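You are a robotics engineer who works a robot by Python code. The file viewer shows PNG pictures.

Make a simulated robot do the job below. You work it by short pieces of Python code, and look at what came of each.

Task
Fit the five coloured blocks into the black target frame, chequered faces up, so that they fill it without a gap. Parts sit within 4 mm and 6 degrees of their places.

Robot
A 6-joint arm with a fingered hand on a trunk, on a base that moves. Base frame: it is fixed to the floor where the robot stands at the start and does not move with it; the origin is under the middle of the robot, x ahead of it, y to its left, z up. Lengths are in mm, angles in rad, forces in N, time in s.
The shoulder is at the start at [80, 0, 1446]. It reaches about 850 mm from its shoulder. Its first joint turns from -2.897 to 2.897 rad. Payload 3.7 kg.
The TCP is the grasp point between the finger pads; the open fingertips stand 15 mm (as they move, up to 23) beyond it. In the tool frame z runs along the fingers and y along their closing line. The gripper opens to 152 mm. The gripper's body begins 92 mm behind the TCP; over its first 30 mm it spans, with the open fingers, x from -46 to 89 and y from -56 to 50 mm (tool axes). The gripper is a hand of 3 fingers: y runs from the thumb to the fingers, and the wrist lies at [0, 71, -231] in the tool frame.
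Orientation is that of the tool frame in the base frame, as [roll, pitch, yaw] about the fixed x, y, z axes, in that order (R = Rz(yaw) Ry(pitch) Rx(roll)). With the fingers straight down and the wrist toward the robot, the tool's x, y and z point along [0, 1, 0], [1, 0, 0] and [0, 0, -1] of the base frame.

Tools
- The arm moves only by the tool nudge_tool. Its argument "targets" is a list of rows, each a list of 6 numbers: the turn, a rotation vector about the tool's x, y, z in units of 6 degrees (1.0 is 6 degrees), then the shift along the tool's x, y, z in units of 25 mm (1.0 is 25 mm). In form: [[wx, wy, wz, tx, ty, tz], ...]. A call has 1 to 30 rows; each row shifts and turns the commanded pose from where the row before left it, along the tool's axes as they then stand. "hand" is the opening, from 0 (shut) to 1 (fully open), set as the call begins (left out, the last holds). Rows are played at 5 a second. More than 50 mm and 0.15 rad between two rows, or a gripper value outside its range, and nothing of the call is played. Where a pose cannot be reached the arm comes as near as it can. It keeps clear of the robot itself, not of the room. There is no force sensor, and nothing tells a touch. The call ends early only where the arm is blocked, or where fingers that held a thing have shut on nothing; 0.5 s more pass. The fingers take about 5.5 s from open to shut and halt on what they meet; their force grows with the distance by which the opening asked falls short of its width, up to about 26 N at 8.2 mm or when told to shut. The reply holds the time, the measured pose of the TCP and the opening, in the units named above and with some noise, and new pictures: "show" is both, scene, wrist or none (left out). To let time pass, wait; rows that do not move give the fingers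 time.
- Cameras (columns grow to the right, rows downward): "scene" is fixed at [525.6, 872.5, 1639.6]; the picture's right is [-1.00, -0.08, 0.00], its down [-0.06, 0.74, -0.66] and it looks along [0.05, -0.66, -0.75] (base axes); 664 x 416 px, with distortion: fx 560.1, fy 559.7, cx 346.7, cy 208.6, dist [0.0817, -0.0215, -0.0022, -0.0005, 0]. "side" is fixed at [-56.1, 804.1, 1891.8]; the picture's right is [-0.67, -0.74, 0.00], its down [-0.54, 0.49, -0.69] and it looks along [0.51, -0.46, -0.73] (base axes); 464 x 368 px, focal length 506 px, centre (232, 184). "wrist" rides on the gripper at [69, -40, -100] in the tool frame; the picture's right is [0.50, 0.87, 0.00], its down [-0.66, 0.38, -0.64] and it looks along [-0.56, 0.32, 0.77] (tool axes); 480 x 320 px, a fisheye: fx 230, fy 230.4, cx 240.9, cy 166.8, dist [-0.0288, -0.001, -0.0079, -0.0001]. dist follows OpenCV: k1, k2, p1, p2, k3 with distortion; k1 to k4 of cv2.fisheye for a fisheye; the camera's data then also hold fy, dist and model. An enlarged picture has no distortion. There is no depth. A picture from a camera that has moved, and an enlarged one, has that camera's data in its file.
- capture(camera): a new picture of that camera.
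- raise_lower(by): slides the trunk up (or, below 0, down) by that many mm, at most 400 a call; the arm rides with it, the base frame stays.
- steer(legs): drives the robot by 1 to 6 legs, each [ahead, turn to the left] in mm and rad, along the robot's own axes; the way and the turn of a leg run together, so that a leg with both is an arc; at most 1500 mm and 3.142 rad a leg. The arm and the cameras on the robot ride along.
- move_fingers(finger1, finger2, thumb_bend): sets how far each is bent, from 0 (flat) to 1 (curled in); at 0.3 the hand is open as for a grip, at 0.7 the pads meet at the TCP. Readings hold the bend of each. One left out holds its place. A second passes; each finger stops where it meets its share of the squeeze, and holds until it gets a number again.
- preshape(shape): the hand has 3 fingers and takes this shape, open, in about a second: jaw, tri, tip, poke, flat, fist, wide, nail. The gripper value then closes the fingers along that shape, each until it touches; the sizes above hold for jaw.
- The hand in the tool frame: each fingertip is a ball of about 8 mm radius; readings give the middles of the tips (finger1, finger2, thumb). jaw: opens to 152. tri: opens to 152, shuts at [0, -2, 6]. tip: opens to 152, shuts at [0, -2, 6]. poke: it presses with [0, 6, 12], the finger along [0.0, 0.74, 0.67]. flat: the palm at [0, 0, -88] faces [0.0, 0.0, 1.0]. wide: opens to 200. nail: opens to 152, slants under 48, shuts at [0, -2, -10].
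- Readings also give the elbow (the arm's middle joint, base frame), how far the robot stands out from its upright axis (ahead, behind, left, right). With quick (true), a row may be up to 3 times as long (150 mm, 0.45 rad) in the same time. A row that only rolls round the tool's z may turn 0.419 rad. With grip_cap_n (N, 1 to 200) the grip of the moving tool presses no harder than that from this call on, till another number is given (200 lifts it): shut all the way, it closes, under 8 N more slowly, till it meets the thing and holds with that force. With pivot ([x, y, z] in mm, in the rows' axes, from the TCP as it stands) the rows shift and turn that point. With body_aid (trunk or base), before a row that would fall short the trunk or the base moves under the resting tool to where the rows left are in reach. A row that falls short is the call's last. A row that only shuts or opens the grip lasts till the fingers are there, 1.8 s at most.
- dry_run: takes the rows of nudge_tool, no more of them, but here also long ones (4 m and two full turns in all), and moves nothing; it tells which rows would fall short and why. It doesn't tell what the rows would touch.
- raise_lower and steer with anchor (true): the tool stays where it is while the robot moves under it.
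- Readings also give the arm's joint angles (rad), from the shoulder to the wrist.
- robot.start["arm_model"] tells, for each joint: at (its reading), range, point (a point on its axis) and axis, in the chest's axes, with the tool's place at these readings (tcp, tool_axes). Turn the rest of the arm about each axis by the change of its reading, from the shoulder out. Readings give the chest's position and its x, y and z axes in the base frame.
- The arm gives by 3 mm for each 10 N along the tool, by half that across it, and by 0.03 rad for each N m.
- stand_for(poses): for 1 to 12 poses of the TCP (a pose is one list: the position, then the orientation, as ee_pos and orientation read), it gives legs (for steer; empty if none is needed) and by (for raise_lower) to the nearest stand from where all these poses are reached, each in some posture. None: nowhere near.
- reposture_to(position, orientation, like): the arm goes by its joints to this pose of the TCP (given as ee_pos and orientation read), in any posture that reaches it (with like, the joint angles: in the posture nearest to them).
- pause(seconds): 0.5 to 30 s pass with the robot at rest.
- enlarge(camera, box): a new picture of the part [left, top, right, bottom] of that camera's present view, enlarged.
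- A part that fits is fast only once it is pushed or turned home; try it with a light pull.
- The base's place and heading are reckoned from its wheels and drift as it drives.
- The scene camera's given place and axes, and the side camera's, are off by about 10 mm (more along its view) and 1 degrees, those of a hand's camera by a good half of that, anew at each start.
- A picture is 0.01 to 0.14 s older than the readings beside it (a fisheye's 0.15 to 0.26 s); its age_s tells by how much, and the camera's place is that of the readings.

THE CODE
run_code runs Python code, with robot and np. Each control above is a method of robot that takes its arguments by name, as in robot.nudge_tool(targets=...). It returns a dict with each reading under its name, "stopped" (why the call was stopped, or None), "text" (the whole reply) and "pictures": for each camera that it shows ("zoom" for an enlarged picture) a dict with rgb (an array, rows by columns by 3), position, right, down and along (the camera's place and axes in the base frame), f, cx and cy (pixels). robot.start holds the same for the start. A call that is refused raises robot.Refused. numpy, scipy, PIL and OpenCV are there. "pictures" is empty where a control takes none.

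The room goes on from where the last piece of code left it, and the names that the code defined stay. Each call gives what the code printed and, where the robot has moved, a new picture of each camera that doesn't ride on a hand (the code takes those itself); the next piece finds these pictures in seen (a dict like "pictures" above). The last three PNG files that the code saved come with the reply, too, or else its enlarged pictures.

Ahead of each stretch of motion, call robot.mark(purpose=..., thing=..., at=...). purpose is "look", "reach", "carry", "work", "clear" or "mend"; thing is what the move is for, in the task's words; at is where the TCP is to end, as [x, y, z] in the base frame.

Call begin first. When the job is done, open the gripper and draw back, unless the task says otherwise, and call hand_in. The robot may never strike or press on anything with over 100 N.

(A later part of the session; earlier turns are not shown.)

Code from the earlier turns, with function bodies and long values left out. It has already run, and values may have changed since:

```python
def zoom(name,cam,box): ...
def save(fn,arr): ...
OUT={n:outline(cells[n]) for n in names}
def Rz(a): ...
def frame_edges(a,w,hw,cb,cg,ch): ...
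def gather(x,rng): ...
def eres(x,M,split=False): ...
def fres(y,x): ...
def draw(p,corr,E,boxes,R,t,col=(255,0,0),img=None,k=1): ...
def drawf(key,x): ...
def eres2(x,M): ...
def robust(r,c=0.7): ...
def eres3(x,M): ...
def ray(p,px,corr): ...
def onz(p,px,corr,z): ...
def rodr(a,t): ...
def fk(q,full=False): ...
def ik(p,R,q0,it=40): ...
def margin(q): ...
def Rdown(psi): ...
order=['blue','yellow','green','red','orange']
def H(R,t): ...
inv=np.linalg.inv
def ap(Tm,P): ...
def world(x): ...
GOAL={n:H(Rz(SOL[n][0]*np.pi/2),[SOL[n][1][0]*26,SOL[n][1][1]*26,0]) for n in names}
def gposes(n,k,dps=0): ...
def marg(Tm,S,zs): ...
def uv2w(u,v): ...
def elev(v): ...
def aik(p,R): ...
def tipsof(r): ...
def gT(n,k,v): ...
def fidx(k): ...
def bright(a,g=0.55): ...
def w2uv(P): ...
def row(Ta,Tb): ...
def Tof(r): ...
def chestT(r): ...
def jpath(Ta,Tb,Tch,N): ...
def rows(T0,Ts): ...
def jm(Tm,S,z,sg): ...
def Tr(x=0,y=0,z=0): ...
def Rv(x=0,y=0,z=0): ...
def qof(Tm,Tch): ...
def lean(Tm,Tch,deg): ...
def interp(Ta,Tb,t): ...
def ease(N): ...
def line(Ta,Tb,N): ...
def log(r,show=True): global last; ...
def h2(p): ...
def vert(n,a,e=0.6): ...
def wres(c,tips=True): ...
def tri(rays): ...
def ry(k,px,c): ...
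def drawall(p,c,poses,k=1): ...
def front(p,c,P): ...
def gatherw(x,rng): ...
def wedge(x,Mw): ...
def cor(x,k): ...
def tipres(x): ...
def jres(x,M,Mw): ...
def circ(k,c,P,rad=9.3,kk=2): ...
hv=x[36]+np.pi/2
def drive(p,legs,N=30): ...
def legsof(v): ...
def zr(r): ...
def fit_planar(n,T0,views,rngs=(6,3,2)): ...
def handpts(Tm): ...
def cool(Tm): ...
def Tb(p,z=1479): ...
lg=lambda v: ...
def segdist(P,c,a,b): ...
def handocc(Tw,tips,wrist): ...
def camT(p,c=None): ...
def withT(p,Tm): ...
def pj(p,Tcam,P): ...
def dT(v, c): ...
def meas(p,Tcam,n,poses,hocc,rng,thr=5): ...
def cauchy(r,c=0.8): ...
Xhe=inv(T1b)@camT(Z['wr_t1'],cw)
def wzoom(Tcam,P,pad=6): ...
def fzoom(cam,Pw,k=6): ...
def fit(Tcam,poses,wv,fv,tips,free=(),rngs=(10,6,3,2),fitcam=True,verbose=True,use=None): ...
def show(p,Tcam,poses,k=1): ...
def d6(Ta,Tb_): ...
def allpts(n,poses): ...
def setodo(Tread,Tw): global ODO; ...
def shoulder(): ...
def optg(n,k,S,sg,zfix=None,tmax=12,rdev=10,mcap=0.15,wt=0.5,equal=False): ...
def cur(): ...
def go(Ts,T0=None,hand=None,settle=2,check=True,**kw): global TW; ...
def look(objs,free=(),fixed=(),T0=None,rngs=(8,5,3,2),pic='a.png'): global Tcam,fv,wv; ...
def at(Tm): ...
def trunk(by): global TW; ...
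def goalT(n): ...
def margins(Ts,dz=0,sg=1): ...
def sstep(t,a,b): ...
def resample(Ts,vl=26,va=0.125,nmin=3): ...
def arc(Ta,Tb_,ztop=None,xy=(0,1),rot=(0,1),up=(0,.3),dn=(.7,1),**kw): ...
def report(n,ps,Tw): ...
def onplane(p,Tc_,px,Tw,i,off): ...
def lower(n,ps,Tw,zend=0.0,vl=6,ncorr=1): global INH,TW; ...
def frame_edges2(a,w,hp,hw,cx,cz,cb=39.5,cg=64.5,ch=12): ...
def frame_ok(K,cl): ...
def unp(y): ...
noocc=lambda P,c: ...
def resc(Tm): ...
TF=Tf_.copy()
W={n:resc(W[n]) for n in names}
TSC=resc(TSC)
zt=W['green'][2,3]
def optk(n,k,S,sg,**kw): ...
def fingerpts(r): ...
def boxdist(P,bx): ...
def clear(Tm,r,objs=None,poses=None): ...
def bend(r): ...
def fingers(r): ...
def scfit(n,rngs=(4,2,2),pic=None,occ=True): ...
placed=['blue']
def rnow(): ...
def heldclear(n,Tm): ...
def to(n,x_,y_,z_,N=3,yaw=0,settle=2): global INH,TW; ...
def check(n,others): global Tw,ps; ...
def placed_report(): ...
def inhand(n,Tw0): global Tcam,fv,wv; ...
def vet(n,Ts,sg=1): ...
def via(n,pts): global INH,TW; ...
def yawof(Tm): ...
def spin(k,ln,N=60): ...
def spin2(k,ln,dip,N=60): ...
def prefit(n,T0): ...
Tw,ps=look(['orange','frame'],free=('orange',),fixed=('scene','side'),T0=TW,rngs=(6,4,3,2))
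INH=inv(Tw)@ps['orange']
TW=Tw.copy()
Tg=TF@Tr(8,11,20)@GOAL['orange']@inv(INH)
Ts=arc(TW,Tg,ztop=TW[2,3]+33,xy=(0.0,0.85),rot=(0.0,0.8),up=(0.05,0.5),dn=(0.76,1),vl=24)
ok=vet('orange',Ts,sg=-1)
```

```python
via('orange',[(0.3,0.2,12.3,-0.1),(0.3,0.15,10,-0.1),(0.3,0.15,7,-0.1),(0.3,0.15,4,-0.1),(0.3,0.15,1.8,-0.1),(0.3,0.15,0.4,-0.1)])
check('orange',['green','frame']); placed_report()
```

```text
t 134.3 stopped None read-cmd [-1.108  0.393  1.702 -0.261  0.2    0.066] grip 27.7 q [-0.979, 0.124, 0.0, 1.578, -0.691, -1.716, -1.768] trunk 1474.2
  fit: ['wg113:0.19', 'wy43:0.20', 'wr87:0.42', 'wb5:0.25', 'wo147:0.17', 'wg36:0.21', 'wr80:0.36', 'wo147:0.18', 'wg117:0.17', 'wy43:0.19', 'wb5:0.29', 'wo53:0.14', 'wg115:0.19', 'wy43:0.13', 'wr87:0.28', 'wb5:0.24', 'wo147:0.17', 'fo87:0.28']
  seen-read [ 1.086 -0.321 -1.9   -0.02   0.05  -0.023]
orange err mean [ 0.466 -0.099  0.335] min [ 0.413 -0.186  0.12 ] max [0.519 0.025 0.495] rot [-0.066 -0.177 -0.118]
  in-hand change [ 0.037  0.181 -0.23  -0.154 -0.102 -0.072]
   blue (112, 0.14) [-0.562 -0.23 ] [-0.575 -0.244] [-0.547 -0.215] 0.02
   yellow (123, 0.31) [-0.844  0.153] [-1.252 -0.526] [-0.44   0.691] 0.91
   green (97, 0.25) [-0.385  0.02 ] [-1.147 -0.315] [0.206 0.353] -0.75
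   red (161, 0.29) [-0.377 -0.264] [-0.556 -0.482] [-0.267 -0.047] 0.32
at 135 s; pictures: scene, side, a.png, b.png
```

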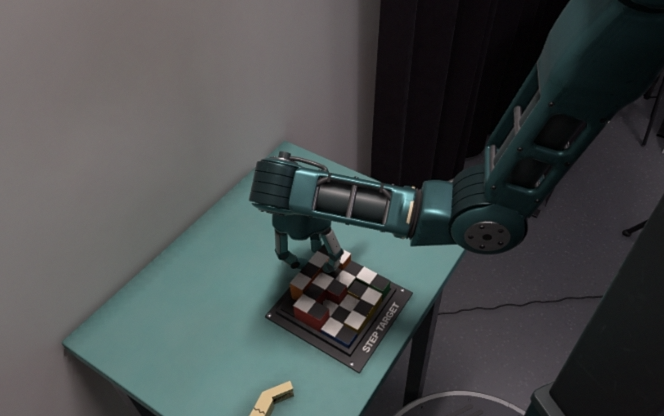

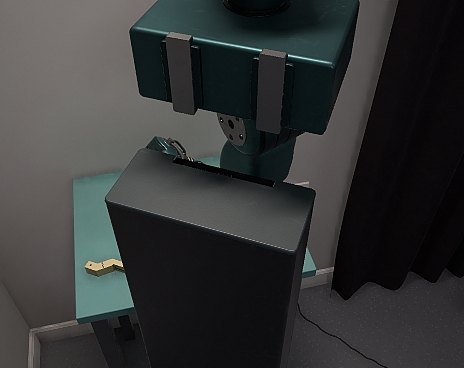

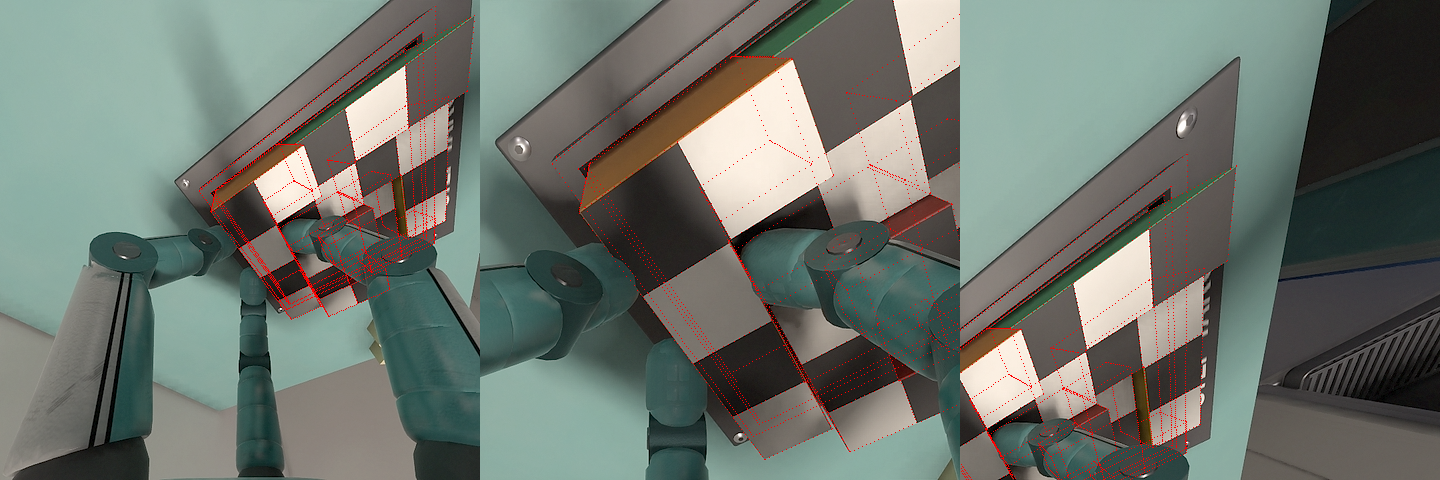

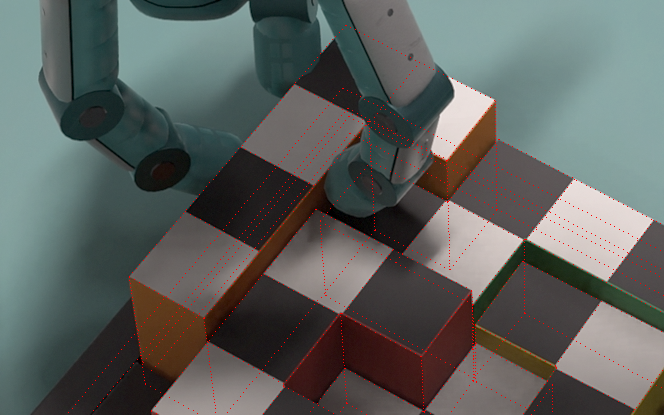

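```python
TW=Tw.copy(); setodo(Tof(last),Tw)
Tup=Tr(z=32)@TW; Tend=H(Rdown(hv+np.radians(118)),[*uv2w(140,110),zt+175])
robot.mark(purpose='clear',thing='orange block',at=at(Tend))
fingers([34,28,36]); print(clear(TW,rnow()))
Ts=resample([interp(Tup,Tend,t) for t in np.linspace(0,1,20)],vl=20); print(margins(Ts,sg=-1).min(0))
go(line(TW,Tup,4),settle=0)
go(Ts,hand=1.0,settle=0); log(robot.pause(seconds=1.5))
placed.append('orange'); placed_report()
```

```text
t 135.7 None asked [34 28 36] r [35.141 29.955 36.701] z [6.4 6.9 5.6] [0.56, 0.58, 0.54]
{'green': [4.8, 31.8, 35.9], 'red': [4.9, 29.7, 52.4], 'orange': [4.8, 3.6, 3.7]}
[0.198 0.739 1.553 0.118]
t 136.9 stopped None read-cmd [ 0.599 -0.104  0.5    0.02  -0.05   0.   ] grip 47.2 q [-0.977, 0.131, 0.0, 1.693, -0.707, -1.808, -1.848] trunk 1474.2
t 139.4 stopped None read-cmd [ 1.772 -0.72  -0.417  0.32  -0.115  0.275] grip 149.3 q [-0.609, 0.19, 0.0, 1.953, -0.621, -1.751, -2.265] trunk 1474.2
time_s: 140.9
ee_pos: [625.3, 199.2, 1026.0]
orientation: [3.136, 0.002, -3.137]
grip_width: 149.3
shape: jaw
bend: [0.3, 0.3, 0.31]
fingertips: [[73.3, 41.6, 6.5], [-73.3, 41.8, 5.6], [0.2, -83.9, 4.9]]
joint angles: [-0.609, 0.19, 0.0, 1.953, -0.621, -1.752, -2.265]
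elbow: [407.3, 371.7, 1146.9]
trunk travel left (down, up): [-834.0, 6.0]
robot x, y, heading: [278.0, 487.4, -1.063]
stands out: [505.0, 268.0, 304.0, 304.0]
chest position: [282.6, 483.6, 1474.2]
chest axes: [[0.4885, -0.8726, 0.0], [0.8726, 0.4885, -0.0001], [0.0001, 0.0, 1.0]]
   blue (111, 0.13) [-0.561 -0.225] [-0.576 -0.24 ] [-0.544 -0.208] 0.02
   yellow (121, 0.29) [-0.85   0.089] [-1.255 -0.583] [-0.451  0.622] 0.9
   green (123, 0.26) [-0.458  0.016] [-1.063 -0.25 ] [0.012 0.281] -0.6
   red (176, 0.33) [-0.441 -0.376] [-0.623 -0.598] [-0.329 -0.154] 0.33
   orange (154, 0.15) [-0.031 -0.275] [-0.399 -1.149] [0.338 0.342] 0.83
at 141 s; pictures: scene, side, 505_zoom.png, 506_zoom.png, 507_zoom.png
```

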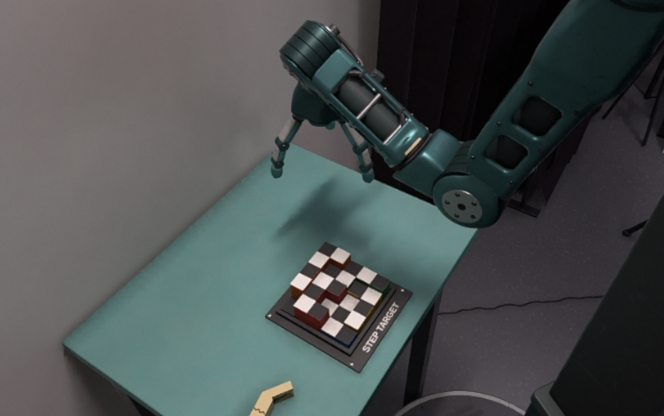

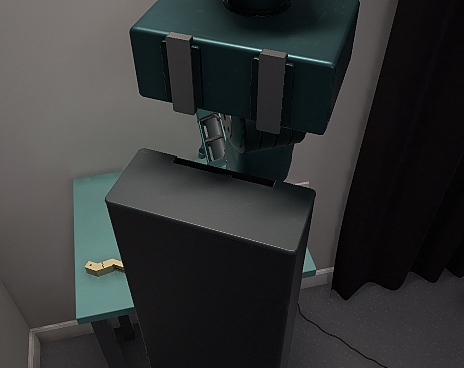

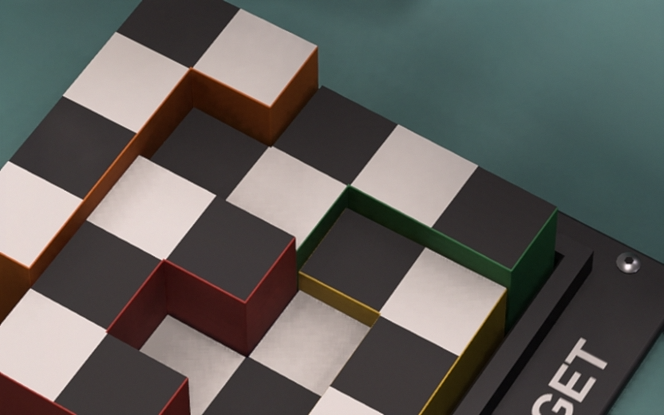

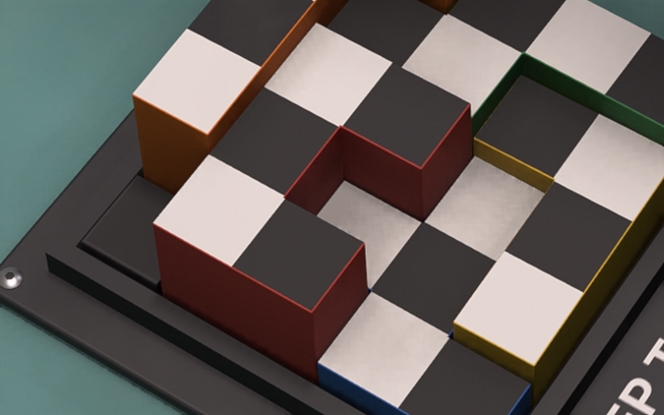

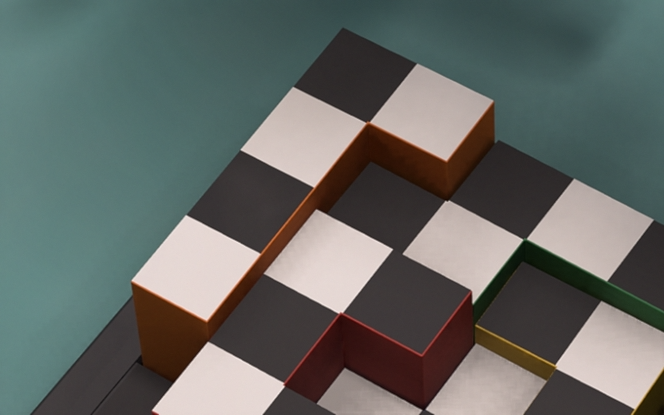

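```python
Tcam=cur()@Xhe
wv=[z for z in[wzoom(Tcam,np.vstack([allpts(n,W) for n in W]),10)] if z]
fv=[(zoom('t','scene',[255,230,420,375]),TSC)]+[(fzoom('scene',allpts(n,W).mean(0)),TSC) for n in('orange','blue','green')]
Tcam,_=fit(Tcam,W,wv,[],last['fingertips'],rngs=(6,4,3,2))
Tcam,ps=fit(Tcam,W,wv,fv,last['fingertips'],free=tuple(order),rngs=(2,2),verbose=False)
for n in order:
    L=inv(TF)@ps[n]; V=np.array([vert(n,np.r_[v,1]) for v in OUT[n][0]]); e=ap(L,V)-ap(GOAL[n],V); print(n,e.mean(0),'worst',np.linalg.norm(e,axis=1).max().round(2),'rot',d6(L,GOAL[n])[3:])
save('a.png',fv[0][0]['rgb']); save('b.png',wv[0]['rgb'])
```

```text
fit: ['wg63:0.23', 'wy50:0.44', 'wr123:0.12', 'wb57:0.25', 'wo202:0.14', 'wf91:0.29']
blue [-0.844 -0.427  0.57 ] worst 1.24 rot [ 0.298 -0.049  0.053]
yellow [-1.147 -0.088  0.598] worst 1.85 rot [ 0.623 -0.067  0.884]
green [-0.729 -0.15   0.484] worst 1.44 rot [ 0.101  0.002 -0.591]
red [-0.617 -0.6    0.337] worst 1.32 rot [ 0.581 -0.037  0.347]
orange [-0.354 -0.493  0.489] worst 1.68 rot [ 0.126 -0.012  0.872]
at 141 s; pictures: a.png, b.png
```

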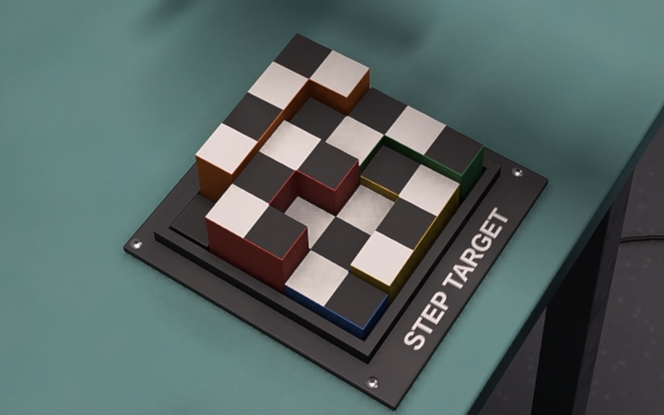

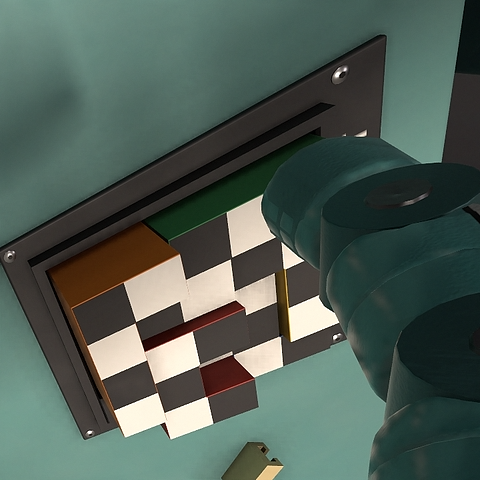

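Request:
hand_in()

```text
Handed in.
```

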